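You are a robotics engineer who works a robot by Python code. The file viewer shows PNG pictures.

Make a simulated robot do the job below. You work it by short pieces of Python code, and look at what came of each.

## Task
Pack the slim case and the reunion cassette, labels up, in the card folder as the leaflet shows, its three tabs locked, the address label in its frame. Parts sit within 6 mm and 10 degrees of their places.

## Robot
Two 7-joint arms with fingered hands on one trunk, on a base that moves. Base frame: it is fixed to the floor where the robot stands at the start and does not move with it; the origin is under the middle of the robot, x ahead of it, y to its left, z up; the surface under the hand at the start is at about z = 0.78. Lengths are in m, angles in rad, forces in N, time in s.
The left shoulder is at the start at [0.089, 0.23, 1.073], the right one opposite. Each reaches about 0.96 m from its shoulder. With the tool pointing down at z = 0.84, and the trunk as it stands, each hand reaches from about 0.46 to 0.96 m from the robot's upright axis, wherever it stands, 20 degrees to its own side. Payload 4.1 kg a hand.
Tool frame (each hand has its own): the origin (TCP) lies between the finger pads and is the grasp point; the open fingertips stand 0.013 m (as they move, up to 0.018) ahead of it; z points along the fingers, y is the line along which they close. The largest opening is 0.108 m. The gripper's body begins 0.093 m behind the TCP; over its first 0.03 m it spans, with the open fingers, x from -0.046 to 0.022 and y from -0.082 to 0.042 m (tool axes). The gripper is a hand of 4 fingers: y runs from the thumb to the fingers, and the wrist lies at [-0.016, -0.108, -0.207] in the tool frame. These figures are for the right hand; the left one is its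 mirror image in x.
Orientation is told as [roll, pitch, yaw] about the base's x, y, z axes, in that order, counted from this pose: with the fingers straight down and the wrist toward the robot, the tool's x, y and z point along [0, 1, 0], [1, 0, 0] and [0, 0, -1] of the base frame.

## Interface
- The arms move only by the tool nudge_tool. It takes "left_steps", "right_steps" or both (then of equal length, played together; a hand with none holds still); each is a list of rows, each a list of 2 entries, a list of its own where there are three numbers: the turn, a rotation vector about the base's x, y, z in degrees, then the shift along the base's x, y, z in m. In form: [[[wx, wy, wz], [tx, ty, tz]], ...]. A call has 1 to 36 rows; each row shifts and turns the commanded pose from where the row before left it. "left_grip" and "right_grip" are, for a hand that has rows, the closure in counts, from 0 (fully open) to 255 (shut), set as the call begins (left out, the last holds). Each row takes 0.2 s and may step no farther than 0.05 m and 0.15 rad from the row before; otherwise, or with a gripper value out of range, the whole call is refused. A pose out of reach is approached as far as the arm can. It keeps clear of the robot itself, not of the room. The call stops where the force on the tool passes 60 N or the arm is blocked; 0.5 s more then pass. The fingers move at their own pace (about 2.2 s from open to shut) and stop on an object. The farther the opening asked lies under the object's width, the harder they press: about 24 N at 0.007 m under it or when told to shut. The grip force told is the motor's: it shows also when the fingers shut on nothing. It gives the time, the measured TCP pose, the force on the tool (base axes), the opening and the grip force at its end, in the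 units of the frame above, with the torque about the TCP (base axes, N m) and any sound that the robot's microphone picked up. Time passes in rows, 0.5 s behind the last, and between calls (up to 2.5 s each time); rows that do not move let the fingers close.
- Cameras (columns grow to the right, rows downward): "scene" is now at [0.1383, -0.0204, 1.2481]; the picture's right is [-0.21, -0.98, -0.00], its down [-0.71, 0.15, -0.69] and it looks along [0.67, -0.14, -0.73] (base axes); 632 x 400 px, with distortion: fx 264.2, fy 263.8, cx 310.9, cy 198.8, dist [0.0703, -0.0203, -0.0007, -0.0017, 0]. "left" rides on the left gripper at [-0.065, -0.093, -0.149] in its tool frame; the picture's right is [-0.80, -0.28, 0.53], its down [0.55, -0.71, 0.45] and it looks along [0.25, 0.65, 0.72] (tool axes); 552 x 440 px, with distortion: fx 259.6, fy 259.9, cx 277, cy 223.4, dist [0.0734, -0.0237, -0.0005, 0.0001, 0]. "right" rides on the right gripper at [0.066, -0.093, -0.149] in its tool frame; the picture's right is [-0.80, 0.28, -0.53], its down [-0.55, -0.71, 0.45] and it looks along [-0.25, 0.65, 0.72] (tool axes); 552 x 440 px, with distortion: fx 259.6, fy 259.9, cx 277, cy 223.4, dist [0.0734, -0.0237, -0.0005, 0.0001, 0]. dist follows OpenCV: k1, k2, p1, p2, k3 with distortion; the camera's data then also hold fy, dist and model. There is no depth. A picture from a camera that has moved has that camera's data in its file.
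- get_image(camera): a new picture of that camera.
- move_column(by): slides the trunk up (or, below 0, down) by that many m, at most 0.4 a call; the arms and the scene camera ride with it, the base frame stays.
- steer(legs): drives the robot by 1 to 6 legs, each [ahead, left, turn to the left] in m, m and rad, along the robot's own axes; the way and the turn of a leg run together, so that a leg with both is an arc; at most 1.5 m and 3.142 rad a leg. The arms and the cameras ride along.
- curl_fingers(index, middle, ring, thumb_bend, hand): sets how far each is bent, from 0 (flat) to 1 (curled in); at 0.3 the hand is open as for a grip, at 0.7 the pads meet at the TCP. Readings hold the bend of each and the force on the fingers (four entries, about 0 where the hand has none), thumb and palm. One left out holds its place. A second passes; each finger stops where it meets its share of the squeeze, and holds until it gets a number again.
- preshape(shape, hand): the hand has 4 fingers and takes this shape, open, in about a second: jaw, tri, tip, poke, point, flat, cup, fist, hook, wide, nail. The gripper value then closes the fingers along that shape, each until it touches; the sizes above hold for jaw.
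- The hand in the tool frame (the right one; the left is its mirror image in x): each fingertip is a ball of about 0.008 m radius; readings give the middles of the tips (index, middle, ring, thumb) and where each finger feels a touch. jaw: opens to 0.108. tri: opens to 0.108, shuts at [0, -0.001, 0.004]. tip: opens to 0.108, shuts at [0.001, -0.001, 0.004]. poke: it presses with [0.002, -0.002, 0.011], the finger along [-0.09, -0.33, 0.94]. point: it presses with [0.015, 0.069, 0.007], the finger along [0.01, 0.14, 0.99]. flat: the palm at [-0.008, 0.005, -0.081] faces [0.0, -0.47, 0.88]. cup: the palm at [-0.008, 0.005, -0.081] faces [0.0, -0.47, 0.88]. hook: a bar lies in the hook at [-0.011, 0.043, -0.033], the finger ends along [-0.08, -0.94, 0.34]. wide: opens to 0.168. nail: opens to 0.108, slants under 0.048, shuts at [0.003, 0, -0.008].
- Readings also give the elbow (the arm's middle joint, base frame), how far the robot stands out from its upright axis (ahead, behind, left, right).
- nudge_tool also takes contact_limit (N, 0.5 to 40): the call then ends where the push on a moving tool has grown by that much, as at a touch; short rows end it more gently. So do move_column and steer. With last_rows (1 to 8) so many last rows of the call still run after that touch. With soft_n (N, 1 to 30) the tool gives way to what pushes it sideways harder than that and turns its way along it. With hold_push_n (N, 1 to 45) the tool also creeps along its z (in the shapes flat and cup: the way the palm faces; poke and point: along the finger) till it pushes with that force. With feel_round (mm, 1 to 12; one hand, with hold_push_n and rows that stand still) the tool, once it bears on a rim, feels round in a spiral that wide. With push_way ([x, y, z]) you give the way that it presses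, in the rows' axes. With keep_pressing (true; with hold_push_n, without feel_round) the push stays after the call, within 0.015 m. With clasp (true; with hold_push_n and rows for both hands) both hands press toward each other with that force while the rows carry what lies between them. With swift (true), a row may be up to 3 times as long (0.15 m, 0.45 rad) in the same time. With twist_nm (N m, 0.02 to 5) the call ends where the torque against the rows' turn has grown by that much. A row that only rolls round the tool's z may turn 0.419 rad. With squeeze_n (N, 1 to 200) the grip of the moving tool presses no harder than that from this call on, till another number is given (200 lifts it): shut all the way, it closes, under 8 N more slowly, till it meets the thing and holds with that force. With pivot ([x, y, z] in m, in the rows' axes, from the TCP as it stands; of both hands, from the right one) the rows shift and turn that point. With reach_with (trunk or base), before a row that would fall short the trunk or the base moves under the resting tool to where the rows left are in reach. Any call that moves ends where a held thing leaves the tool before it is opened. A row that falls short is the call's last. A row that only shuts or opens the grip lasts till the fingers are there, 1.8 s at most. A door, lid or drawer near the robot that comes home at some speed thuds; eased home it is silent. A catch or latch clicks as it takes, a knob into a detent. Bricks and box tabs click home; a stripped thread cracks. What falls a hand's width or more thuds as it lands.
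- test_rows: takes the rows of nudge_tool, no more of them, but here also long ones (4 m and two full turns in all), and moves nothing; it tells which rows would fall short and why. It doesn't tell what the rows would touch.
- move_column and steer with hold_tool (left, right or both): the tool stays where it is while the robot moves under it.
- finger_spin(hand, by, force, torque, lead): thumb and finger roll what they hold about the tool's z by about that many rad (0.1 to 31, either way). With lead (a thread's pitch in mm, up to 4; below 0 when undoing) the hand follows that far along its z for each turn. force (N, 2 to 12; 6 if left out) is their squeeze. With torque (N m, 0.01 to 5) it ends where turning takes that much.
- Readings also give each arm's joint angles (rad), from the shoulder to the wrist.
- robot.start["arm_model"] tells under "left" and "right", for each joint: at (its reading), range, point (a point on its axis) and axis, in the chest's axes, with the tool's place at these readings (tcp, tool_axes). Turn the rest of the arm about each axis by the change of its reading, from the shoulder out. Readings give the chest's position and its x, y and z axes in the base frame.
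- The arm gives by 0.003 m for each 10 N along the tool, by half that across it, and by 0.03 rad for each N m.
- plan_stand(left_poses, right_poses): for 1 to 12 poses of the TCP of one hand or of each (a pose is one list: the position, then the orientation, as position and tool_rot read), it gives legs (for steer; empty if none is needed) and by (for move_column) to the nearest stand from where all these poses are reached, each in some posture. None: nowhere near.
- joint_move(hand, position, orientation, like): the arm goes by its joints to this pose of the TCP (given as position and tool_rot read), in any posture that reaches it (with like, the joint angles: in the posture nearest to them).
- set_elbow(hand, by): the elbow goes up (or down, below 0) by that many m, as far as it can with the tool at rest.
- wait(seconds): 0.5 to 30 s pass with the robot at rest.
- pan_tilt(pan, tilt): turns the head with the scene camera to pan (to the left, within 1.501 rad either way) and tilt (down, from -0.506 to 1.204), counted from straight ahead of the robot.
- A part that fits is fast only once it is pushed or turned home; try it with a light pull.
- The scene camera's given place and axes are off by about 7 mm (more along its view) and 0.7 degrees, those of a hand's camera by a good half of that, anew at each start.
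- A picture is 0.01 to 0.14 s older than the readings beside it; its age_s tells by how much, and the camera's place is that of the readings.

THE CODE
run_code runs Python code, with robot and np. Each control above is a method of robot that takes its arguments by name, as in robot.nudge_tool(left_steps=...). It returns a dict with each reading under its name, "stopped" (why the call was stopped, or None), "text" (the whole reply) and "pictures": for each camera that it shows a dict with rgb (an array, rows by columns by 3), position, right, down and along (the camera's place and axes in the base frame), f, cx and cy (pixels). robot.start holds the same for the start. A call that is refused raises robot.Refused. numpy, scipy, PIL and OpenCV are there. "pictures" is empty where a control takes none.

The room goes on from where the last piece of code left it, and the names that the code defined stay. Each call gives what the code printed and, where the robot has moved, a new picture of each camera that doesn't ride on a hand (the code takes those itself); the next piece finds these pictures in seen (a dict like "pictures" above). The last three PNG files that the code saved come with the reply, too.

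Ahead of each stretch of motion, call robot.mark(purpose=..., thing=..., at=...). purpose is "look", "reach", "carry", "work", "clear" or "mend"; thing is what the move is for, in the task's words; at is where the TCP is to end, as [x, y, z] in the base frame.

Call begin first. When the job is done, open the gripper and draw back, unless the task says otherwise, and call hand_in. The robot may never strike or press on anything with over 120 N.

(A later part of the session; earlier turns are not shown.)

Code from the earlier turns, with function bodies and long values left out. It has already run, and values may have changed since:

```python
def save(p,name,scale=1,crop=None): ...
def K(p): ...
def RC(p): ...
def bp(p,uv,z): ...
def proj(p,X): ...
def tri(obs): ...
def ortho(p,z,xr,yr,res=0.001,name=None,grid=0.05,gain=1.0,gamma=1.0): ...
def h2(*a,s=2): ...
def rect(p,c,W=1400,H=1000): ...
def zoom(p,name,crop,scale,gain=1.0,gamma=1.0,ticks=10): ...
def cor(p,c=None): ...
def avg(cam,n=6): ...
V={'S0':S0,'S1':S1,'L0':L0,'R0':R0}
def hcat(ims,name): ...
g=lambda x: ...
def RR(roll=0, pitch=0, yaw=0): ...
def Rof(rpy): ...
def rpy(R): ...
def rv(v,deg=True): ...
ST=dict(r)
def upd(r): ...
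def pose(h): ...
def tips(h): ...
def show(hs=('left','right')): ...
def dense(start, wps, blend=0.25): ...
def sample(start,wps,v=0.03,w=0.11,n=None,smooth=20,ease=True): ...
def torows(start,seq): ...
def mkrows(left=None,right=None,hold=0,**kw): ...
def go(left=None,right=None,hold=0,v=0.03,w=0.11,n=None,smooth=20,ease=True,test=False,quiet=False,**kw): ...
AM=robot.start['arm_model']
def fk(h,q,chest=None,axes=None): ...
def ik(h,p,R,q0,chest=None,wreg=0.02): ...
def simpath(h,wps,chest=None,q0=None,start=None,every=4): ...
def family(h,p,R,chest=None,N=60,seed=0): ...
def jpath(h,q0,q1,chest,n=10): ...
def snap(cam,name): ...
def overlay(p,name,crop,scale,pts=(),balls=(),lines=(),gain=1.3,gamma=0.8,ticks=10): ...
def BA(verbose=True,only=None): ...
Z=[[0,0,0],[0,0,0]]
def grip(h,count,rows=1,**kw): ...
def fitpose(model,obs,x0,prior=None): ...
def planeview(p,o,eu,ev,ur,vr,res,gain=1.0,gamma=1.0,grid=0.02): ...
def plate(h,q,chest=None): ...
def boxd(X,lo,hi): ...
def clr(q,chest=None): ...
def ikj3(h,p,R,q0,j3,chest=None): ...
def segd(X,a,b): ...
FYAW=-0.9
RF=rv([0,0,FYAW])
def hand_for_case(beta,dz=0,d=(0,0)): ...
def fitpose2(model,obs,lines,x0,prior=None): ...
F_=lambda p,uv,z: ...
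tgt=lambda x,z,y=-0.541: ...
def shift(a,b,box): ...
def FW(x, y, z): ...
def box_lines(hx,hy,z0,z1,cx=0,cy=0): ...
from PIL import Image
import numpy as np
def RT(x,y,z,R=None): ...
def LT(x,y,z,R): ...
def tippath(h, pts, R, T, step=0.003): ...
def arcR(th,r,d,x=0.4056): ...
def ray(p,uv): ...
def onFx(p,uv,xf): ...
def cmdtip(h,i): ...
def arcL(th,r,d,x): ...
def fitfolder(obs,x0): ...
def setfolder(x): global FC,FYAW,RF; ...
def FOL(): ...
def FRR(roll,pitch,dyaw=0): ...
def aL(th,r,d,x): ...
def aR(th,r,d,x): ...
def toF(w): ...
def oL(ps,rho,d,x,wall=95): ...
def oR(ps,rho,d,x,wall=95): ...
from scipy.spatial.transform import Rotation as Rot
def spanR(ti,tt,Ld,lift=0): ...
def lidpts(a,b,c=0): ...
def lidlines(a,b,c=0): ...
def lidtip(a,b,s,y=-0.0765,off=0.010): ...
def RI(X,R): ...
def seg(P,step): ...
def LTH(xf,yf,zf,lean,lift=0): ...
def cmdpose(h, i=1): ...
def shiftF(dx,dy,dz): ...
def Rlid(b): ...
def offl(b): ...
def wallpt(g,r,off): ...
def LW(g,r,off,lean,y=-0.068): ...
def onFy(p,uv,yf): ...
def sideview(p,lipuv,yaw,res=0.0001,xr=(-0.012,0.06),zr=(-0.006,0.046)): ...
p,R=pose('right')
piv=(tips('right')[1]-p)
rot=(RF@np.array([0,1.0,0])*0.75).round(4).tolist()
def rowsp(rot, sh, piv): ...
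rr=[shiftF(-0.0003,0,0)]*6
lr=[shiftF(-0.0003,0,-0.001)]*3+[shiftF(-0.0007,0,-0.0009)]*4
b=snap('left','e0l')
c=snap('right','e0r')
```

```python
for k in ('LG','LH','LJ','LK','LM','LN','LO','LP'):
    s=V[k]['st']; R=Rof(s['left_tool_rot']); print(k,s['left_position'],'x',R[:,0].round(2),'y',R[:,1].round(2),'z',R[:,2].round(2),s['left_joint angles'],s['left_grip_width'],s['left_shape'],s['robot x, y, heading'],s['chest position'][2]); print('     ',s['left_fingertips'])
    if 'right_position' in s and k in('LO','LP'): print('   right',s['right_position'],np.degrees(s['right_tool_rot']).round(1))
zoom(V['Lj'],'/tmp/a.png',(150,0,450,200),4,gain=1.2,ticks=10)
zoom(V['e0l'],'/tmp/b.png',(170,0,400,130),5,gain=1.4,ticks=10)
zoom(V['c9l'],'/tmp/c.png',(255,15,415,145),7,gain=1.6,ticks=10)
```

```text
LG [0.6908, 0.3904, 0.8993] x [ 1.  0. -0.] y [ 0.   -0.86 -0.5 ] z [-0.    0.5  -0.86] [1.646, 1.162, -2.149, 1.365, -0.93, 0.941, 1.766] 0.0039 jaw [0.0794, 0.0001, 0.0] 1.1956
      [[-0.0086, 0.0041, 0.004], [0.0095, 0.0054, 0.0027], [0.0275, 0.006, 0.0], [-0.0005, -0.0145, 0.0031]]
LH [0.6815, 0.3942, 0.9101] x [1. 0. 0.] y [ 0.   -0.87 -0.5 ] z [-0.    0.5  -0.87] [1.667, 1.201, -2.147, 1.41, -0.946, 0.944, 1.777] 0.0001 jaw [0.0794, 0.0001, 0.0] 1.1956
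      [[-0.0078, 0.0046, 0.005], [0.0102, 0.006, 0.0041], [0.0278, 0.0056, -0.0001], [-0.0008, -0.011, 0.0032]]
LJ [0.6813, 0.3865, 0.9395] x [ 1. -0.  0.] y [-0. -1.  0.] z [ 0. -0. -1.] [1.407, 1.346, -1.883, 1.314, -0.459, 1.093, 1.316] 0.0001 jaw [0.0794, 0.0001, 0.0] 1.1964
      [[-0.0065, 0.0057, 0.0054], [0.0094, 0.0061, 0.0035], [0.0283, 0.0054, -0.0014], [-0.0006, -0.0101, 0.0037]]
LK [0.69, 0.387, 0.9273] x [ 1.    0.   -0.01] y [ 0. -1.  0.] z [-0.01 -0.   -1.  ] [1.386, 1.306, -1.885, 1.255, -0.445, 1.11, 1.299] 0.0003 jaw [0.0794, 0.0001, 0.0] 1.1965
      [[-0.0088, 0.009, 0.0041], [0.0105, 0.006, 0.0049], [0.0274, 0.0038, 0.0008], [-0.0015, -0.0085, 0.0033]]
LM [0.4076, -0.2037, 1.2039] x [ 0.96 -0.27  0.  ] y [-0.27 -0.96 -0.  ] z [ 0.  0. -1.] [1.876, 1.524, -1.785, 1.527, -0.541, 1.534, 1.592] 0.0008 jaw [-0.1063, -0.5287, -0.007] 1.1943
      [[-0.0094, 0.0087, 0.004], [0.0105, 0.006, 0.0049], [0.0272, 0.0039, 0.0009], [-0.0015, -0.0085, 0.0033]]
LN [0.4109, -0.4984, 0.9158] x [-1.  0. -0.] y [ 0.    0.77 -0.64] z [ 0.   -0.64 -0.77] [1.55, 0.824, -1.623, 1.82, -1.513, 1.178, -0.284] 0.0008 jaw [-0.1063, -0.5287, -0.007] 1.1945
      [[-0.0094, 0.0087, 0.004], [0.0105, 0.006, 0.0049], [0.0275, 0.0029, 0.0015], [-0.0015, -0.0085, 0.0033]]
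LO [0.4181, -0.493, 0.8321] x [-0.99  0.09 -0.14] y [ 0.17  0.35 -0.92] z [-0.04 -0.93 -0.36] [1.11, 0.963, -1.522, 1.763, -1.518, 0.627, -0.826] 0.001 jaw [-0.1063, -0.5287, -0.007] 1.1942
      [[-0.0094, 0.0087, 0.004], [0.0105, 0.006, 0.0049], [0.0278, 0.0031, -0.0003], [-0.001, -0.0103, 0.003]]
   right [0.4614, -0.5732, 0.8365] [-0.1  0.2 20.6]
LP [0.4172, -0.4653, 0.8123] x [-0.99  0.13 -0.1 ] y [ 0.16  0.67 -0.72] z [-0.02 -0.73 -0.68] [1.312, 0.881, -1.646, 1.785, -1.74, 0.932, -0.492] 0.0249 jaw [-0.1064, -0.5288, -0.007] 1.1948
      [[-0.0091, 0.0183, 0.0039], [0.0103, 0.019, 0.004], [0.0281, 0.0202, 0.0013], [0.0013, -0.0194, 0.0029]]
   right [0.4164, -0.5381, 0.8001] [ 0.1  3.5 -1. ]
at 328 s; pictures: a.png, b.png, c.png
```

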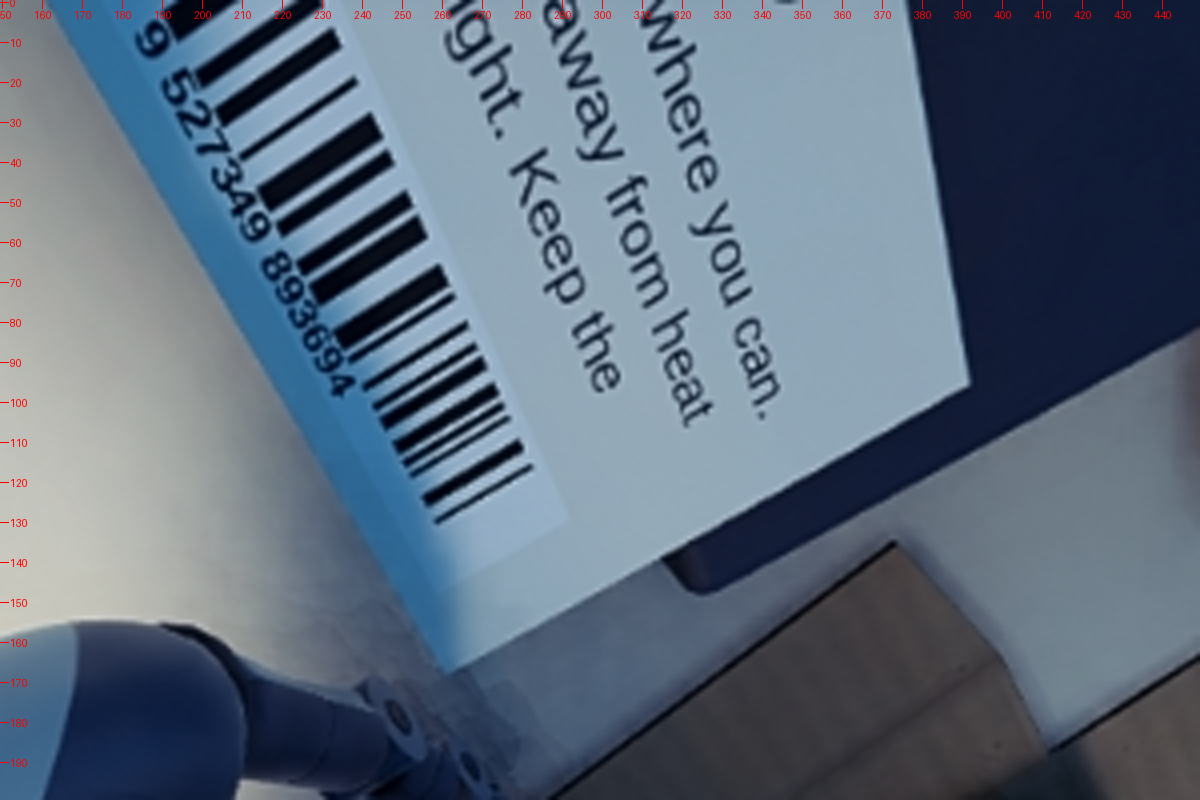

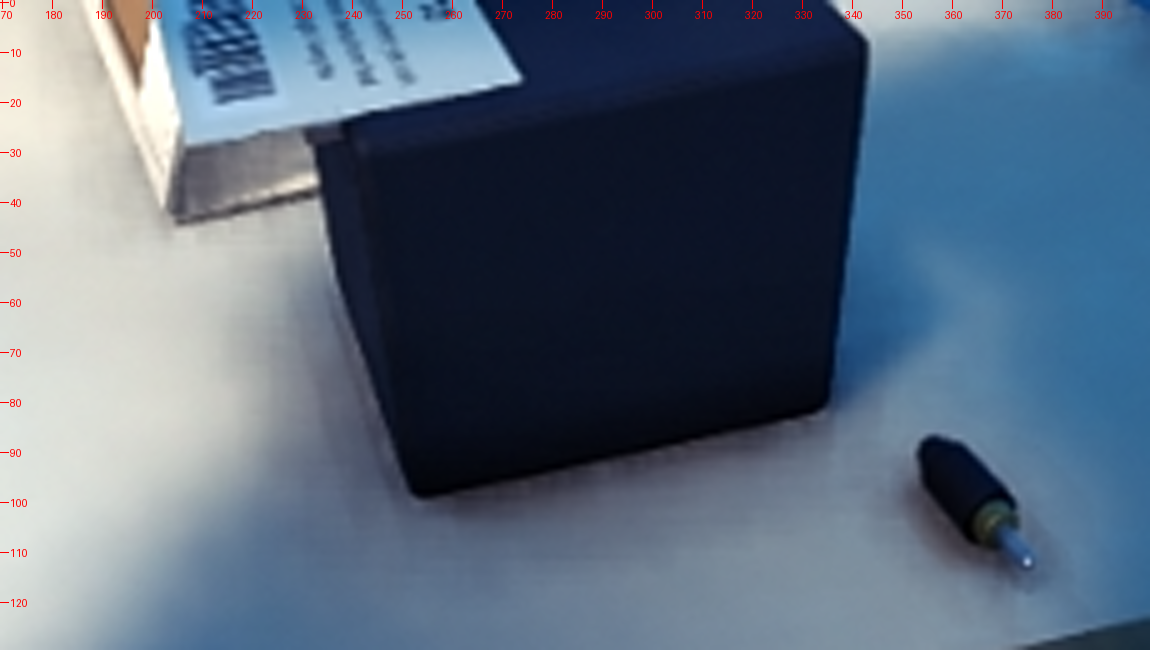

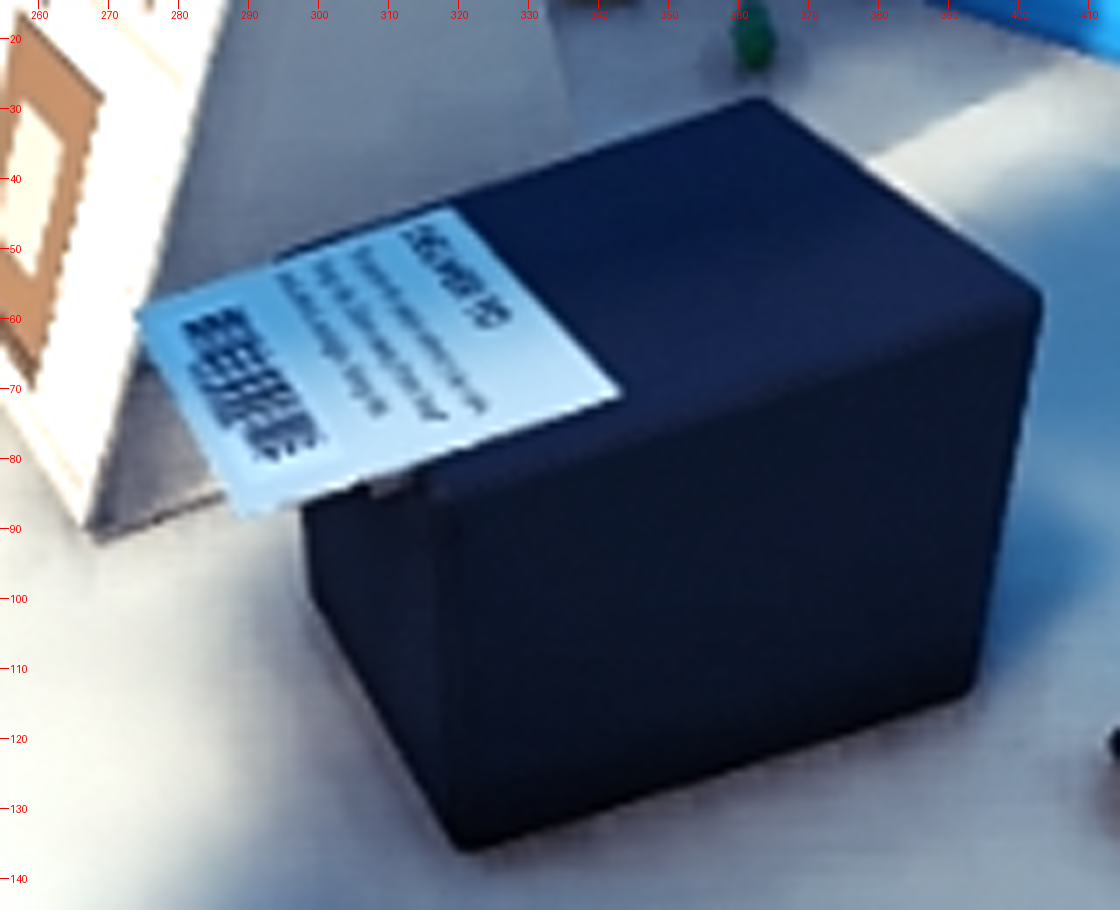

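```python
zoom(V['c6l'],'/tmp/a.png',(195,5,345,130),7,gain=1.6,ticks=10)
zoom(V['c5r'],'/tmp/b.png',(225,40,315,145),9,gain=1.8,ticks=10)
zoom(V['c0s'],'/tmp/c.png',(185,165,275,230),11,gain=0.9,gamma=1.2,ticks=10)
```

```text
at 328 s; pictures: a.png, b.png, c.png
```

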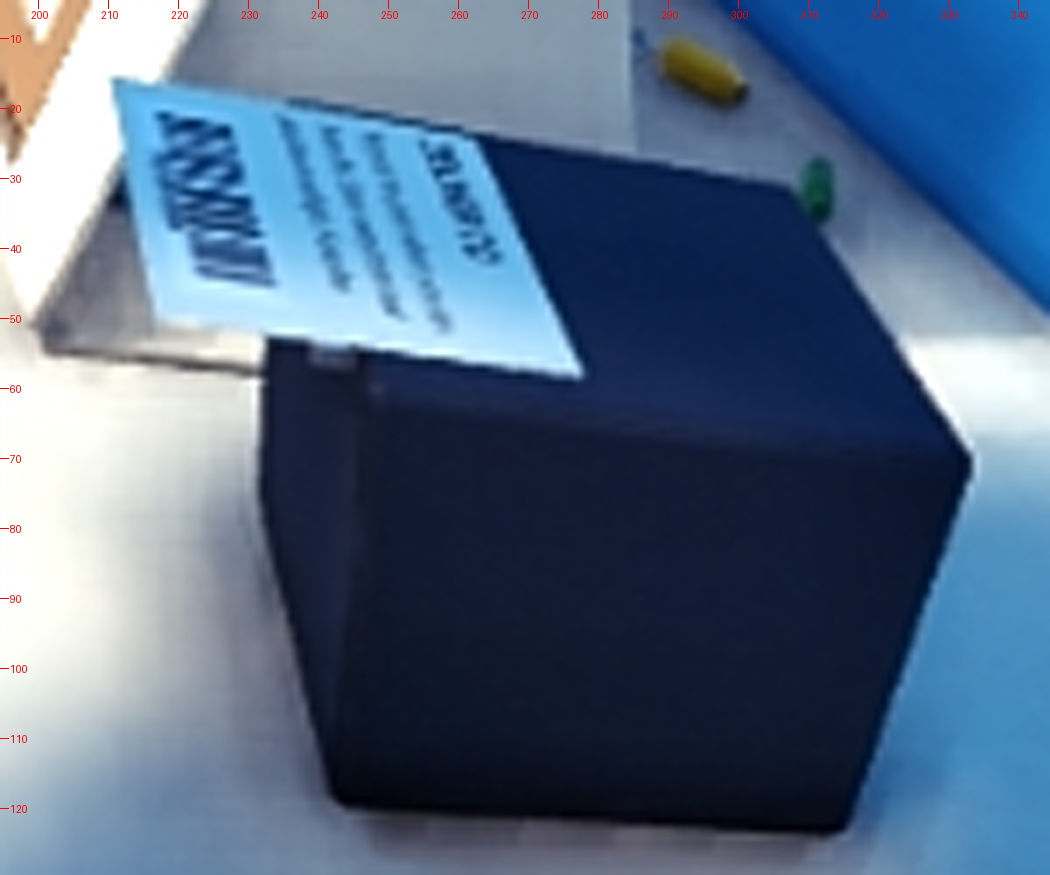

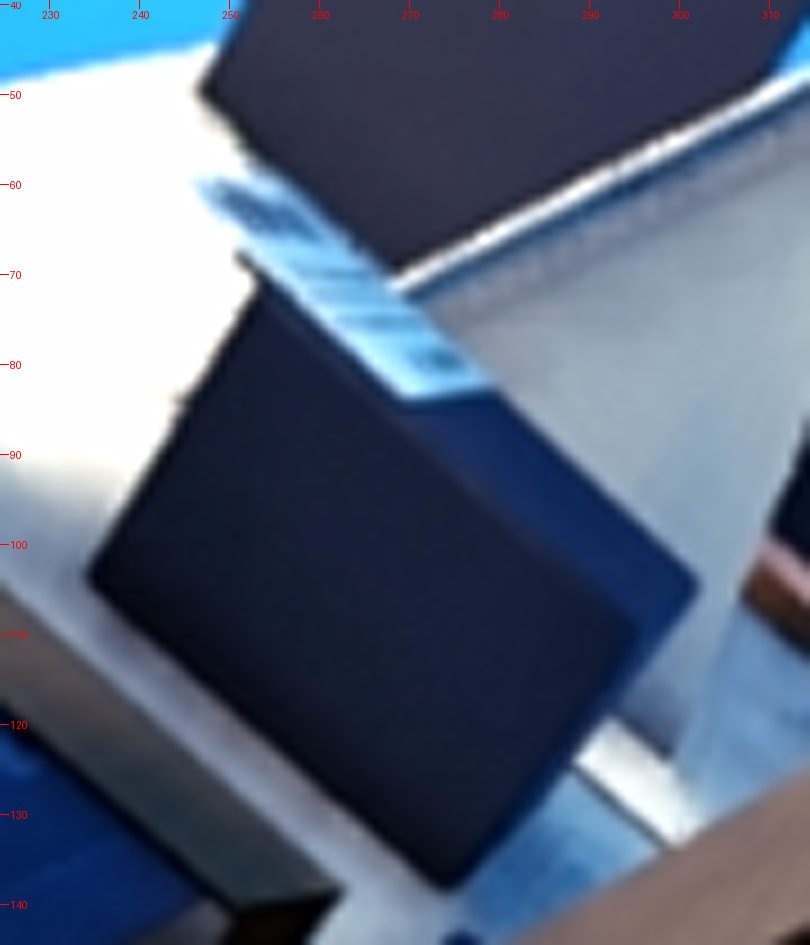

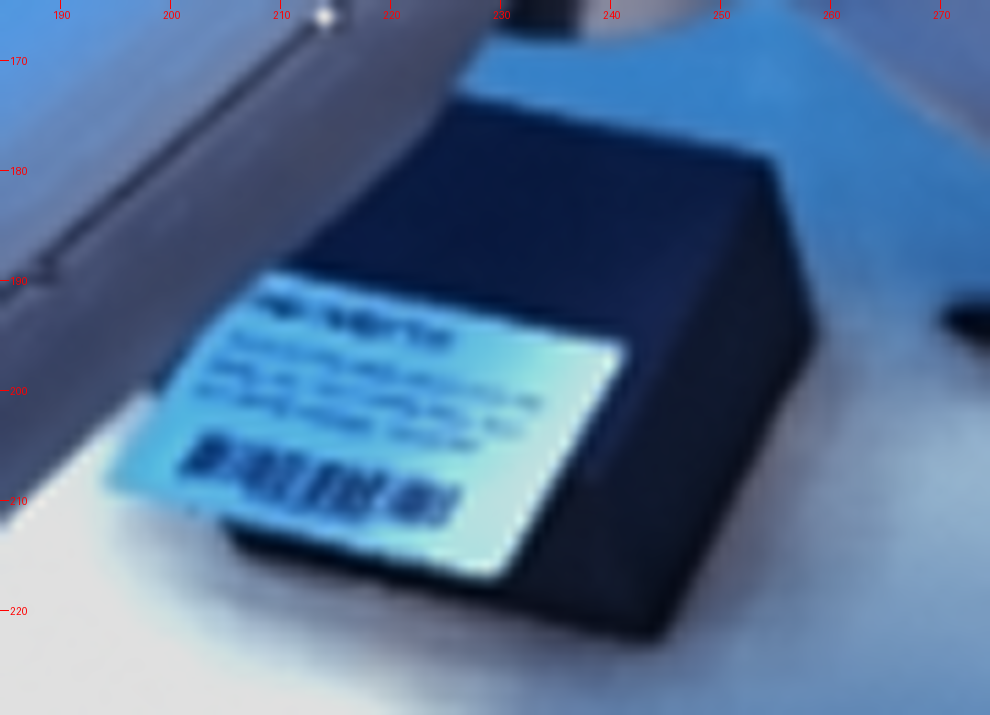

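```python
obs={'NR':[('Lj',(261,168)),('e0l',(206.5,28)),('c9l',(289.7,88.5)),('c6l',(216.8,50)),('c5r',(245.7,59.8)),('c0s',(230,217.2))],
'FR':[('Lj',(391.7,95.3)),('e0l',(274,15.7)),('c9l',(343.5,70.3)),('c6l',(278,58.5)),('c5r',(269.7,84)),('c0s',(241.7,195.7))],
'NL':[('c9l',(273.5,59.3)),('c6l',(210.2,15.5)),('c0s',(193.7,208.7))],
'FL':[('c9l',(319.3,44)),('c6l',(262,24.3)),('c5r',(279,82.3)),('c0s',(208.5,189))],
'bar':[('c9l',(307.5,85.3)),('c6l',(238.7,56.3)),('c5r',(250.5,68))]}
LP_={}
for n,o in obs.items():
    X,e=tri([(V[k],np.array(u)) for k,u in o]); LP_[n]=X; print(n,X.round(4),np.array(e).tolist())
for n in ('NR','FR','NL','FL'): print(n,[bp(V[k],[u],0.858)[0][:2].round(4).tolist() for k,u in obs[n]])
print(np.linalg.norm(LP_['NR']-LP_['FR']),np.linalg.norm(LP_['NR']-LP_['NL']),np.linalg.norm(LP_['FL']-LP_['FR']))
print('box front bottom right',bp(V['c9l'],[(320.5,136)],0.78),bp(V['c6l'],[(243,119.5)],0.78),bp(V['e0l'],[(253,98.5)],0.78))
print('box back bottom right',bp(V['c9l'],[(393,113)],0.78),bp(V['c6l'],[(315,123)],0.78),bp(V['e0l'],[(335,80.5)],0.78))
print('box edge under label',bp(V['Lj'],[(315,138.5)],0.857))
```

```text
NR [ 0.3996 -0.2972  0.8548] [[2.1, -3.2], [2.4, 1.0], [1.1, -1.0], [0.5, -1.1], [-4.5, -2.1], [-0.5, -1.3]]
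FR [ 0.4667 -0.3122  0.855 ] [[0.7, -0.5], [0.8, 0.9], [1.1, 0.0], [-0.7, -1.1], [-0.4, -0.4], [-0.2, 0.1]]
NL [ 0.4187 -0.1999  0.8538] [[0.7, 0.2], [-1.1, -0.3], [-0.0, -0.2]]
FL [ 0.4861 -0.217   0.8551] [[0.8, 0.3], [-0.2, -0.2], [-0.4, -0.2], [-0.2, -0.2]]
bar [ 0.4222 -0.3011  0.8512] [[1.1, -0.7], [-0.8, -1.1], [-0.6, 0.4]]
NR [[0.3984, -0.2964], [0.3963, -0.303], [0.3951, -0.3047], [0.3958, -0.308], [0.4085, -0.3022], [0.3935, -0.3007]]
FR [[0.4653, -0.3106], [0.4633, -0.3181], [0.4622, -0.3168], [0.4625, -0.322], [0.4667, -0.331], [0.4644, -0.3138]]
NL [[0.4143, -0.2094], [0.4161, -0.2143], [0.415, -0.2027]]
FL [[0.482, -0.2223], [0.482, -0.2266], [0.4857, -0.2372], [0.483, -0.2194]]
0.06866932677727107 0.09916393661571869 0.09716600499235865
box front bottom right [[ 0.42866904 -0.31133308  0.78      ]] [[ 0.4304505  -0.31385459  0.78      ]] [[ 0.43010023 -0.30993797  0.78      ]]
box back bottom right [[ 0.53352668 -0.33295733  0.78      ]] [[ 0.53556913 -0.33402768  0.78      ]] [[ 0.53586009 -0.33189775  0.78      ]]
box edge under label [[ 0.42780613 -0.30324571  0.857     ]]
at 328 s; pictures: none, as the robot has not moved
```

```python
LC=np.array([0.4426,-0.2563,0.8548]); LYAW=-12.1; RL_=rv([0,0,LYAW])
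def pinchR(yaw,psi,tau,top='thumb'):
    # label frame yaw, approach azimuth psi in the label's plane, label tilted by tau about its long edge (far edge down)
    z=rv([0,0,psi])@np.array([1.,0,0]); y=np.array([0,0,-1.]) if top=='thumb' else np.array([0,0,1.])
    return rv([0,0,yaw])@rv([0,tau,0])@np.c_[np.cross(y,z),y,z]
rng=np.random.default_rng(0)
def search(h,p,R,n=25):
    lo,hi=np.array(AM[h]['range']).T; out=[]
    for i in range(n):
        q0=np.array(ST[h+'_joint angles']) if i==0 else rng.uniform(lo,hi)
        q,e=ik(h,p,R,q0,wreg=0.02); q,e=ik(h,p,R,q,wreg=0.002)
        if e<0.01: out.append((min((q-lo).min(),(hi-q).min()),q,i))
    return out
for h in ('left',):
  for top in ('thumb','fingers'):
    for psi in (0,-20,-35):
        pp=LC+RL_@np.array([-0.028,0,0]); Rp=pinchR(LYAW,psi,0 if top=='thumb' else 12,top)
        pq=FW(-0.02,0,0.038+0.031); Rq=pinchR(FYAW,psi,30,top)
        for nm,p,R in (('pick',pp,Rp),('place',pq,Rq)):
            o=search(h,p,R,12); o.sort(key=lambda t:-t[0])
            s=[t for t in o if t[2]==0]
            print(h,top,psi,nm,len(o),'best',(round(o[0][0],2),o[0][1].round(2).tolist(),fk(h,o[0][1])[2][3].round(2).tolist()) if o else None,'| from now',s[0][1].round(2).tolist() if s else None)
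```

```text
left thumb 0 pick 6 best (np.float64(0.28), [-0.19, -0.06, 0.41, 2.23, -2.58, 1.28, -0.6], [-0.08, -0.3, 0.81]) | from now [0.1, 1.15, -0.53, 2.3, -2.86, 0.9, 0.95]
left thumb 0 place 6 best (np.float64(0.58), [1.3, 0.47, -1.45, 1.93, -2.24, 1.43, 1.58], [0.36, -0.24, 1.13]) | from now [1.3, 0.47, -1.45, 1.93, -2.24, 1.43, 1.58]
left thumb -20 pick 9 best (np.float64(0.48), [-0.2, 0.75, 0.0, 2.04, -2.08, 0.85, -0.39], [-0.07, -0.03, 0.91]) | from now [0.51, 1.46, -1.07, 2.2, -2.86, 0.4, 1.07]
left thumb -20 place 4 best (np.float64(0.52), [1.47, 0.64, -1.68, 1.99, -2.17, 0.89, 1.42], [0.36, -0.19, 1.2]) | from now [1.23, 0.66, -1.42, 2.0, -2.2, 1.09, 1.22]
left thumb -35 pick 12 best (np.float64(0.57), [1.01, 1.49, -1.74, 1.95, -2.2, -0.12, 0.34], [0.13, 0.06, 1.21]) | from now [1.01, 1.49, -1.74, 1.95, -2.2, -0.12, 0.34]
left thumb -35 place 4 best (np.float64(0.57), [1.21, 0.78, -1.47, 1.94, -2.0, 0.78, 0.83], [0.32, -0.12, 1.13]) | from now [1.21, 0.78, -1.47, 1.94, -2.0, 0.78, 0.83]
left fingers 0 pick 11 best (np.float64(0.6), [-0.33, 0.29, -0.22, 1.92, 0.21, 0.48, 0.0], [-0.14, -0.19, 0.84]) | from now None
left fingers 0 place 3 best (np.float64(0.58), [0.56, 0.47, -1.55, 1.82, -1.17, -1.43, 1.82], [0.18, -0.17, 0.9]) | from now None
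left fingers -20 pick 7 best (np.float64(0.71), [-0.23, 0.65, -0.39, 1.8, 0.34, 0.69, 0.25], [-0.09, -0.07, 0.88]) | from now None
left fingers -20 place 7 best (np.float64(0.36), [-0.27, -0.04, -0.62, 1.94, -0.31, -0.02, 0.3], [-0.11, -0.33, 0.82]) | from now None
left fingers -35 pick 6 best (np.float64(0.85), [-0.07, 0.85, -0.61, 1.67, 0.41, 0.93, 0.42], [-0.03, -0.01, 0.93]) | from now None
left fingers -35 place 7 best (np.float64(0.37), [0.93, 0.72, -1.78, 2.14, 1.97, 1.23, -0.83], [0.27, -0.11, 1.03]) | from now None
at 328 s; pictures: none, as the robot has not moved
```

```python
robot.mark(purpose="work",thing="three tabs (light pull to check they are locked)",at=(pose('left')[0]+RF@np.array([0.001,0,0.004])).round(3).tolist())
lr=[shiftF(0.001,0,0.0005),shiftF(0.001,0,0.001)]+[shiftF(0,0,0.0013)]*3+[Z]*2
upd(robot.nudge_tool(left_steps=lr)); show()
print(np.round([toF(t) for t in tips('left')],4)); print(np.round([toF(t) for t in tips('right')],4))
b=snap('left','e1l'); c=snap('right','e1r')
A=[sideview(V['d9r'],(168,142.5),FYAW),sideview(V['e0r'],(167.3,143.7),FYAW)]
zoom(c,'/tmp/b.png',(150,70,240,160),11,gain=2.2,ticks=5)
Image.fromarray(np.hstack(A)).save('/tmp/a.png')
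```

```text
t 329.3 stopped None base [-0.1064, -0.5288, -0.007] chest [-0.1038, -0.5315, 1.1926]
left pos [0.3548, -0.5454, 0.7938] rpy [-27.2   6.2  81.4] F [-3.4, 1.0, -2.5] M [0.18, -0.03, -0.33] w 0.1492 gf 1.9 fingers
   elbow [0.3585, -0.3921, 1.1917] q [1.62, 0.127, -1.913, 1.735, -1.93, 1.592, 0.503] ff [0.1, 0.0, 0.0, 0.0, 4.4, 0.1]
   tips [[0.3637, -0.4518, 0.8003], [0.3165, -0.541, 0.8442], [0.3002, -0.5416, 0.8436], [0.3354, -0.6126, 0.7998]]
right pos [0.421, -0.7443, 0.8039] rpy [ 6.1 -0.4 73.5] F [4.5, 0.0, 15.4] M [1.6, -0.65, -0.49] w 0.1035 gf 0.1 flat
   elbow [0.1375, -1.0478, 0.9876] q [0.464, 0.913, -0.59, 2.002, 1.405, -1.194, -0.449] ff [0.1, 15.3, 0.0, 0.1, 0.0, 0.0]
   tips [[0.4405, -0.642, 0.8329], [0.466, -0.6382, 0.8246], [0.4865, -0.6535, 0.8263], [0.4254, -0.6898, 0.836]]
  >> left_mean force: [-4.07, 0.03, -2.04]
  >> left_touch: [-, -, -, [0.0034, -0.0708, 0.0021]]
  >> right_mean force: [4.97, 0.46, 15.42]
  >> right_touch: [-, [-0.0117, 0.1147, -0.016], -, -]
  >> left joints allow a turn about the tool's z of: [1.396, -4.014]
[[-0.0794  0.0984  0.0186]
 [-0.1069  0.0013  0.0625]
 [-0.1228 -0.0027  0.0619]
 [-0.0735 -0.0648  0.0181]]
[[ 0.0354 -0.0716  0.0512]
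 [ 0.0595 -0.0626  0.0429]
 [ 0.0828 -0.0732  0.0446]
 [ 0.0306 -0.1215  0.0543]]
at 329 s; pictures: scene, b.png, a.png
```

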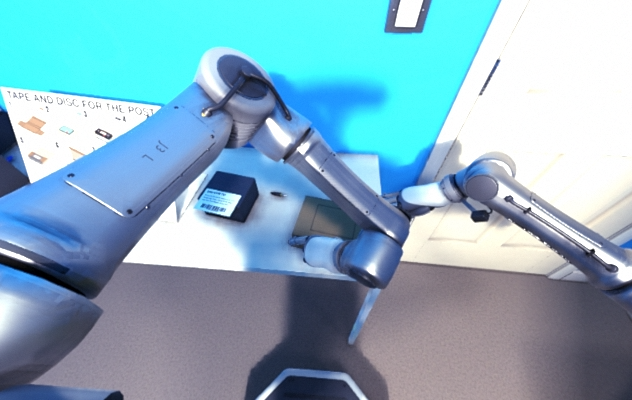

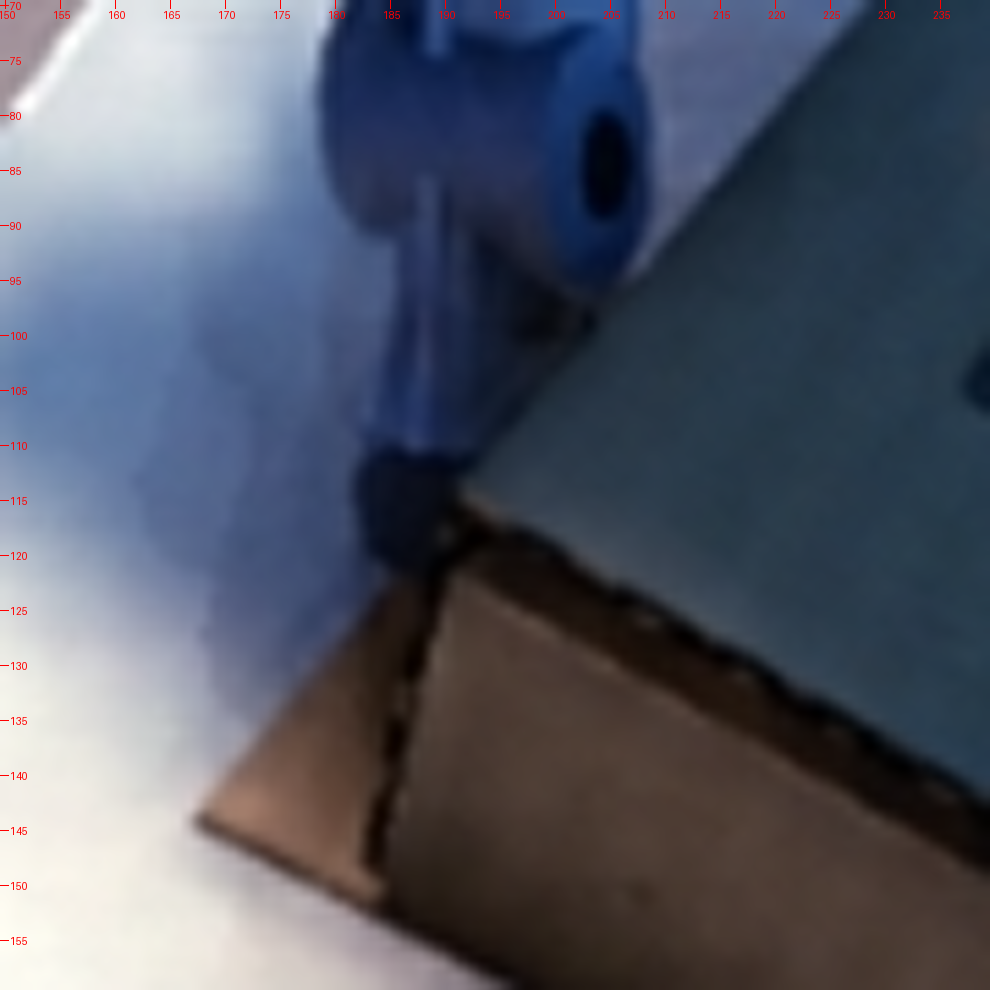

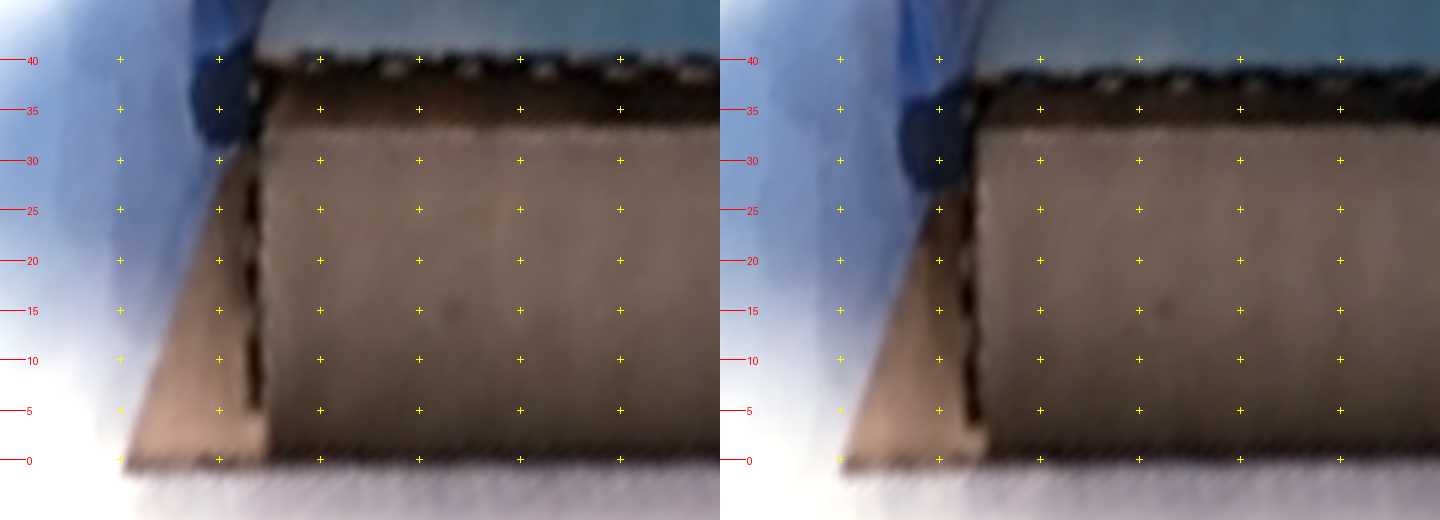

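```python
from scipy.spatial.transform import Slerp
def mixR(A,B,f): return Slerp([0,1],Rot.from_matrix([A,B]))([f]).as_matrix()[0]
p0,R0=pose('left')
for psi in (-20,-25,-30):
    Rp=pinchR(LYAW,psi,0); pp=LC+RL_@np.array([-0.0275,0,0])
    pre=pp-0.03*Rp[:,2]
    wl=[(p0+RF@np.array([-0.012,0,0.006]),R0),(np.array([0.33,-0.52,0.85]),mixR(R0,Rp,0.1)),(np.array([0.335,-0.36,0.885]),mixR(R0,Rp,0.6)),(np.array([0.35,-0.225,0.862]),mixR(R0,Rp,0.97)),(pre,Rp),(pp,Rp)]
    Rq=pinchR(FYAW,psi,30); pq=FW(0.035,0,0.038)+RF@rv([0,30,0])@np.array([-0.0625,0,0])
    w2=[(pp+RL_@np.array([-0.01,0,0.03]),Rp),(np.array([0.39,-0.42,0.90]),pinchR(FYAW,psi,20)),(pq,Rq)]
    print('psi',psi); go(left=wl,test=True); go(left=wl+w2,test=True,v=0.04,w=0.14)
    if psi==-25: simpath('left',wl+w2,every=3)
```

```text
psi -20
20 rows: every row is in reach
left fingertips at the last pose, as now bent (base frame): [[0.405, -0.242, 0.762], [0.359, -0.229, 0.862], [0.346, -0.239, 0.865], [0.412, -0.258, 0.925]]
24 rows: every row is in reach
left fingertips at the last pose, as now bent (base frame): [[0.347, -0.543, 0.779], [0.357, -0.542, 0.889], [0.347, -0.553, 0.897], [0.433, -0.576, 0.915]]
psi -25
19 rows: every row is in reach
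left fingertips at the last pose, as now bent (base frame): [[0.405, -0.241, 0.762], [0.361, -0.224, 0.863], [0.347, -0.233, 0.866], [0.411, -0.257, 0.926]]
24 rows: every row is in reach
left fingertips at the last pose, as now bent (base frame): [[0.348, -0.542, 0.778], [0.359, -0.537, 0.888], [0.348, -0.547, 0.897], [0.433, -0.575, 0.915]]
0 [ 0.344 -0.542  0.802] err 0.000 q [ 1.63  0.14 -1.91  1.77 -1.93  1.6   0.53] elbow [ 0.358 -0.391  1.198] wrist [ 0.223 -0.612  0.989]
3 [ 0.331 -0.501  0.854] err 0.000 q [ 1.66  0.36 -1.84  2.08 -2.    1.55  0.76] elbow [ 0.369 -0.316  1.238] wrist [ 0.207 -0.537  1.05 ]
6 [ 0.333 -0.435  0.868] err 0.000 q [ 1.59  0.67 -1.86  2.35 -2.27  1.41  0.95] elbow [ 0.354 -0.193  1.246] wrist [ 0.201 -0.425  1.062]
9 [ 0.335 -0.37   0.883] err 0.000 q [ 1.5   1.06 -1.9   2.51 -2.58  1.18  1.03] elbow [ 0.285 -0.059  1.253] wrist [ 0.192 -0.317  1.061]
12 [ 0.342 -0.296  0.874] err 0.000 q [ 0.98  1.49 -1.53  2.46 -2.75  0.74  0.88] elbow [0.127 0.062 1.214] wrist [ 0.185 -0.209  1.024]
15 [ 0.358 -0.227  0.861] err 0.000 q [ 0.35  1.61 -0.99  2.26 -2.86  0.25  0.98] elbow [0.034 0.088 1.194] wrist [ 0.185 -0.116  0.974]
18 [ 0.407 -0.251  0.882] err 0.000 q [ 0.6   1.55 -1.15  2.2  -2.69  0.27  0.92] elbow [0.075 0.079 1.191] wrist [ 0.232 -0.139  0.991]
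21 [ 0.398 -0.336  0.893] err 0.000 q [ 0.83  1.39 -1.23  2.29 -2.41  0.6   0.84] elbow [0.14  0.056 1.174] wrist [ 0.245 -0.229  1.033]
24 [ 0.39  -0.423  0.898] err 0.000 q [ 0.99  1.14 -1.23  2.28 -2.23  0.92  0.92] elbow [0.223 0.    1.144] wrist [ 0.263 -0.321  1.067]
27 [ 0.397 -0.505  0.87 ] err 0.000 q [ 1.05  0.86 -1.26  2.13 -2.21  1.06  0.99] elbow [ 0.284 -0.078  1.102] wrist [ 0.288 -0.407  1.053]
30 [ 0.402 -0.561  0.851] err 0.000 q [ 1.08  0.69 -1.27  1.99 -2.17  1.1   1.  ] elbow [ 0.311 -0.135  1.082] wrist [ 0.305 -0.466  1.042]
psi -30
19 rows: every row is in reach
left fingertips at the last pose, as now bent (base frame): [[0.406, -0.24, 0.762], [0.364, -0.219, 0.862], [0.349, -0.227, 0.865], [0.41, -0.257, 0.925]]
24 rows: every row is in reach
left fingertips at the last pose, as now bent (base frame): [[0.349, -0.541, 0.778], [0.361, -0.532, 0.887], [0.35, -0.541, 0.896], [0.432, -0.575, 0.915]]
at 329 s; pictures: scene
```

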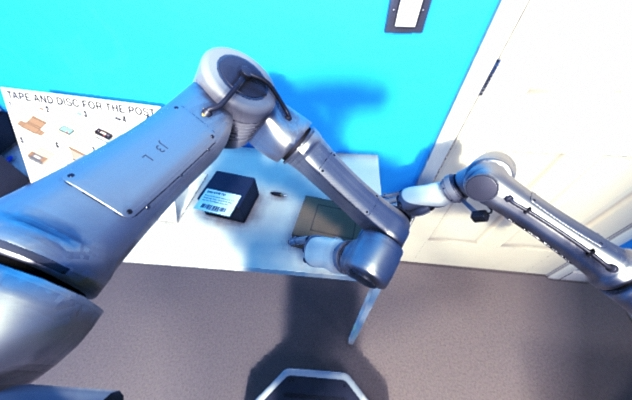

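```python
PSI=-23
Rp=pinchR(LYAW,PSI,0); pp=LC+RL_@np.array([-0.0275,0,0])
p0,R0=pose('left')
# leg 1: ease off
lr=[shiftF(-0.002,0,-0.001),shiftF(-0.003,0,0),shiftF(-0.005,0,0.004),shiftF(-0.006,0.002,0.012),shiftF(-0.004,0.006,0.018),shiftF(-0.002,0.01,0.016)]
rr=[shiftF(0.0015,0,0.002),shiftF(0.0015,0,0.003),shiftF(0.0012,0,0.003),shiftF(0.0005,0,0.004),shiftF(0,0,0.006),shiftF(0,0,0.010)]
robot.mark(purpose="clear",thing="card folder (tabs locked)",at=(p0+RF@np.array([-0.022,0.018,0.049])).round(3).tolist())
upd(robot.nudge_tool(left_steps=lr,right_steps=rr)); show()
b=snap('left','e2l'); c=snap('right','e2r')
overlay(c,'/tmp/a.png',(130,20,400,260),4,gain=2.2,ticks=10,lines=FOL())
overlay(b,'/tmp/b.png',(180,0,552,440),2.6,ticks=10,gain=2.0)
```

```text
t 331.0 stopped None base [-0.1064, -0.5288, -0.009] chest [-0.1024, -0.5312, 1.1924]
left pos [0.337, -0.5246, 0.8438] rpy [-27.3   6.6  81.9] F [0.8, 0.2, -0.1] M [-0.05, 0.0, 0.03] w 0.1481 gf 0.1 fingers
   elbow [0.3635, -0.3756, 1.2318] q [1.693, 0.211, -1.861, 1.902, -1.874, 1.639, 0.567] ff [0.1, 0.0, 0.0, 0.1, 0.0, 0.0]
   tips [[0.3538, -0.4328, 0.8511], [0.2986, -0.5201, 0.8941], [0.2822, -0.5209, 0.8934], [0.3201, -0.592, 0.8485]]
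right pos [0.4218, -0.7496, 0.8239] rpy [ 6.8  2.4 74.5] F [-0.4, 1.2, 2.5] M [0.13, -0.08, 0.12] w 0.1035 gf 0.0 flat
   elbow [0.151, -1.0509, 1.0049] q [0.515, 0.934, -0.592, 2.021, 1.429, -1.26, -0.407] ff [0.0, 1.6, 0.0, 0.0, 0.1, 0.0]
   tips [[0.4401, -0.6458, 0.8479], [0.459, -0.6566, 0.826], [0.4861, -0.6568, 0.8407], [0.4259, -0.6937, 0.8534]]
  >> right_touch: [-, [-0.0091, 0.1002, -0.0002], -, -]
  >> left joints allow a turn about the tool's z of: [1.396, -4.189]
  >> right joints allow a turn about the tool's z of: [1.571, -2.967]
at 331 s; pictures: scene, a.png, b.png
```

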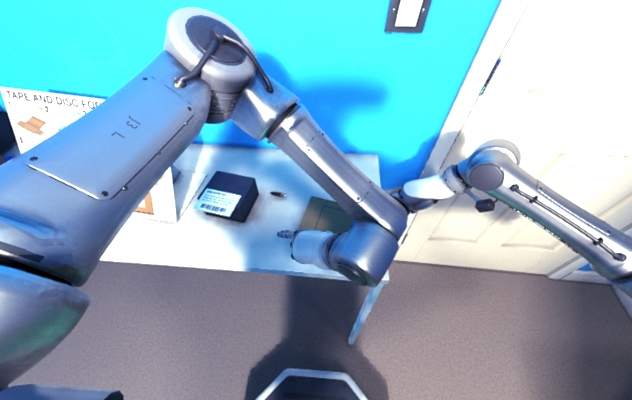

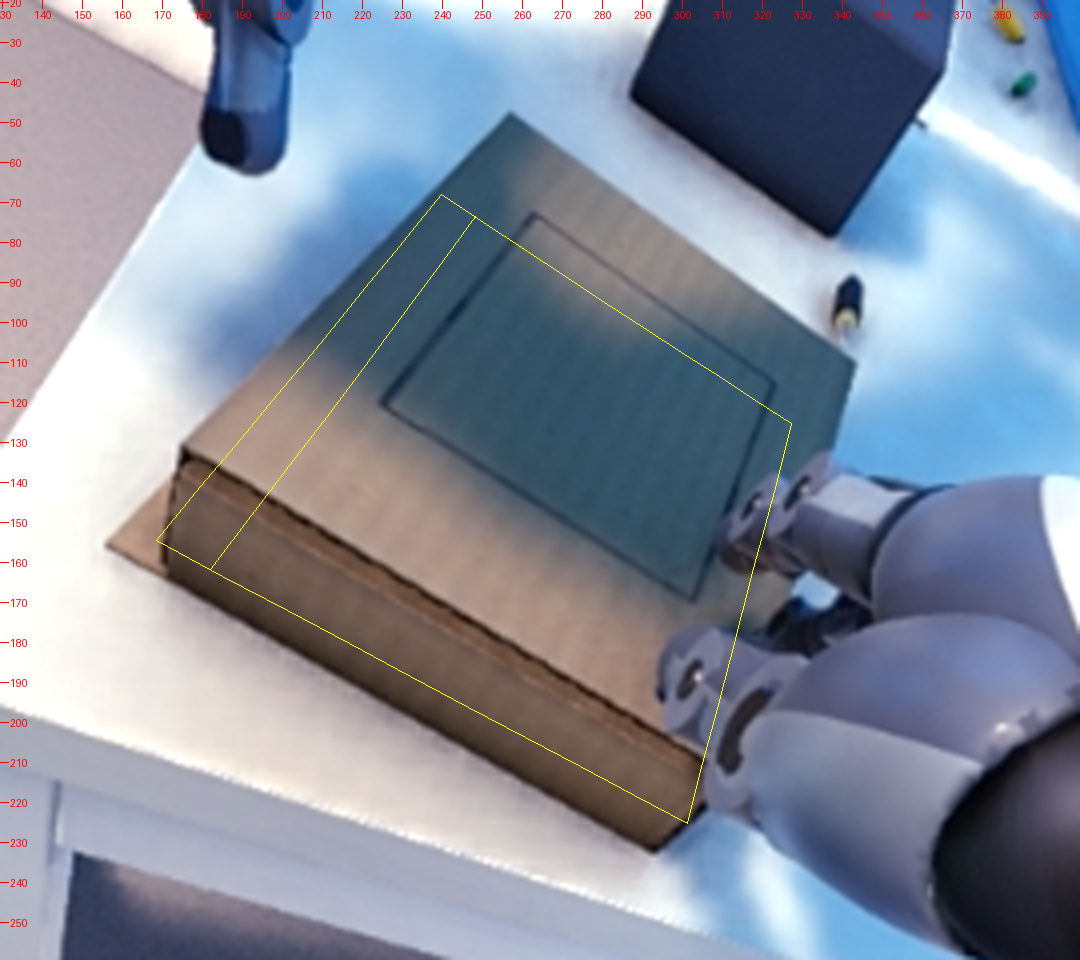

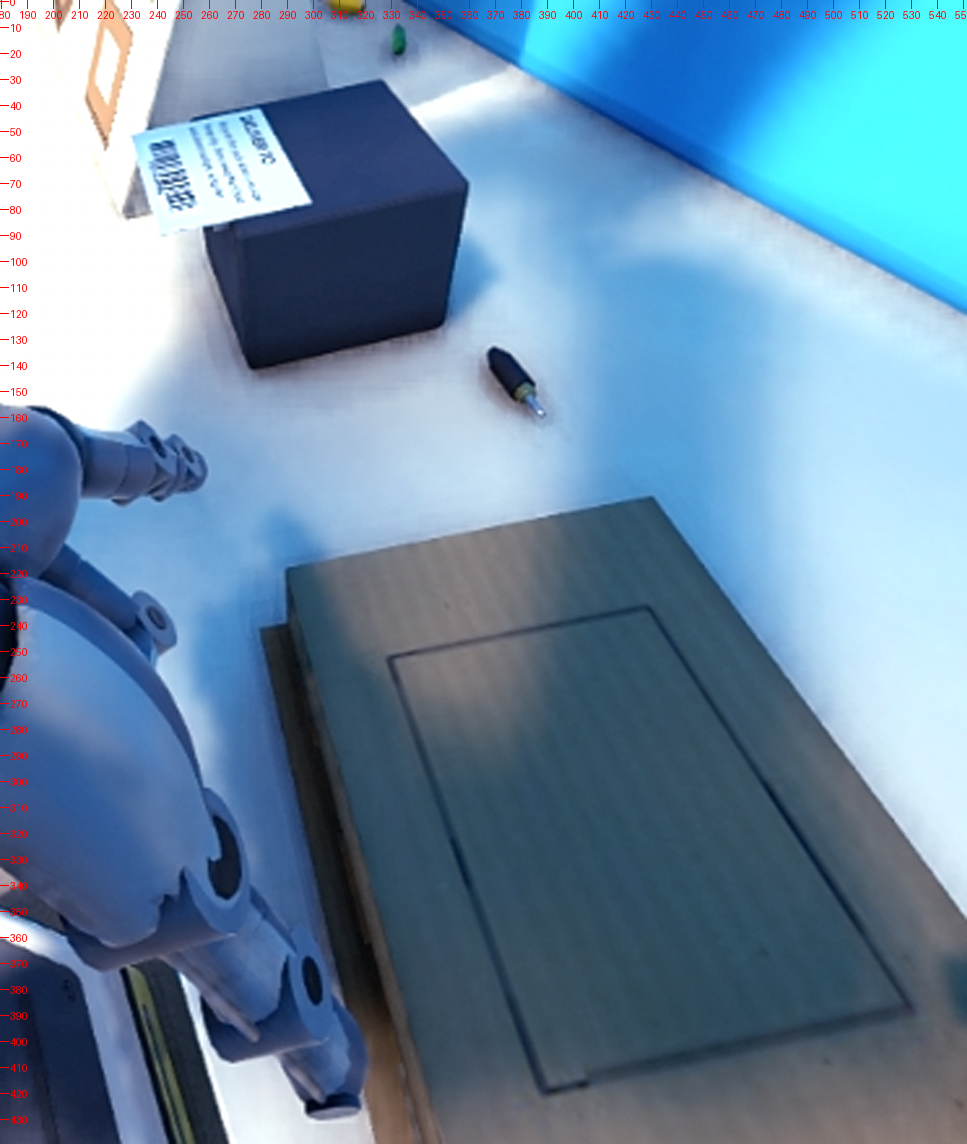

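```python
print(ST['right_fingertips'],ST['right_bend'])
zoom(V['e2l'],'/tmp/a.png',(270,180,552,440),4,gain=2.0,ticks=10)
zoom(V['e2r'],'/tmp/b.png',(150,40,350,240),5.5,gain=2.0,ticks=10)
```

```text
[[0.0133, 0.1038, -0.027], [-0.0102, 0.0994, -0.0075], [-0.0345, 0.1058, -0.0255], [0.0146, 0.0537, -0.0303]] [0.0, 0.1, 0.0, 0.7]
at 331 s; pictures: a.png, b.png
```

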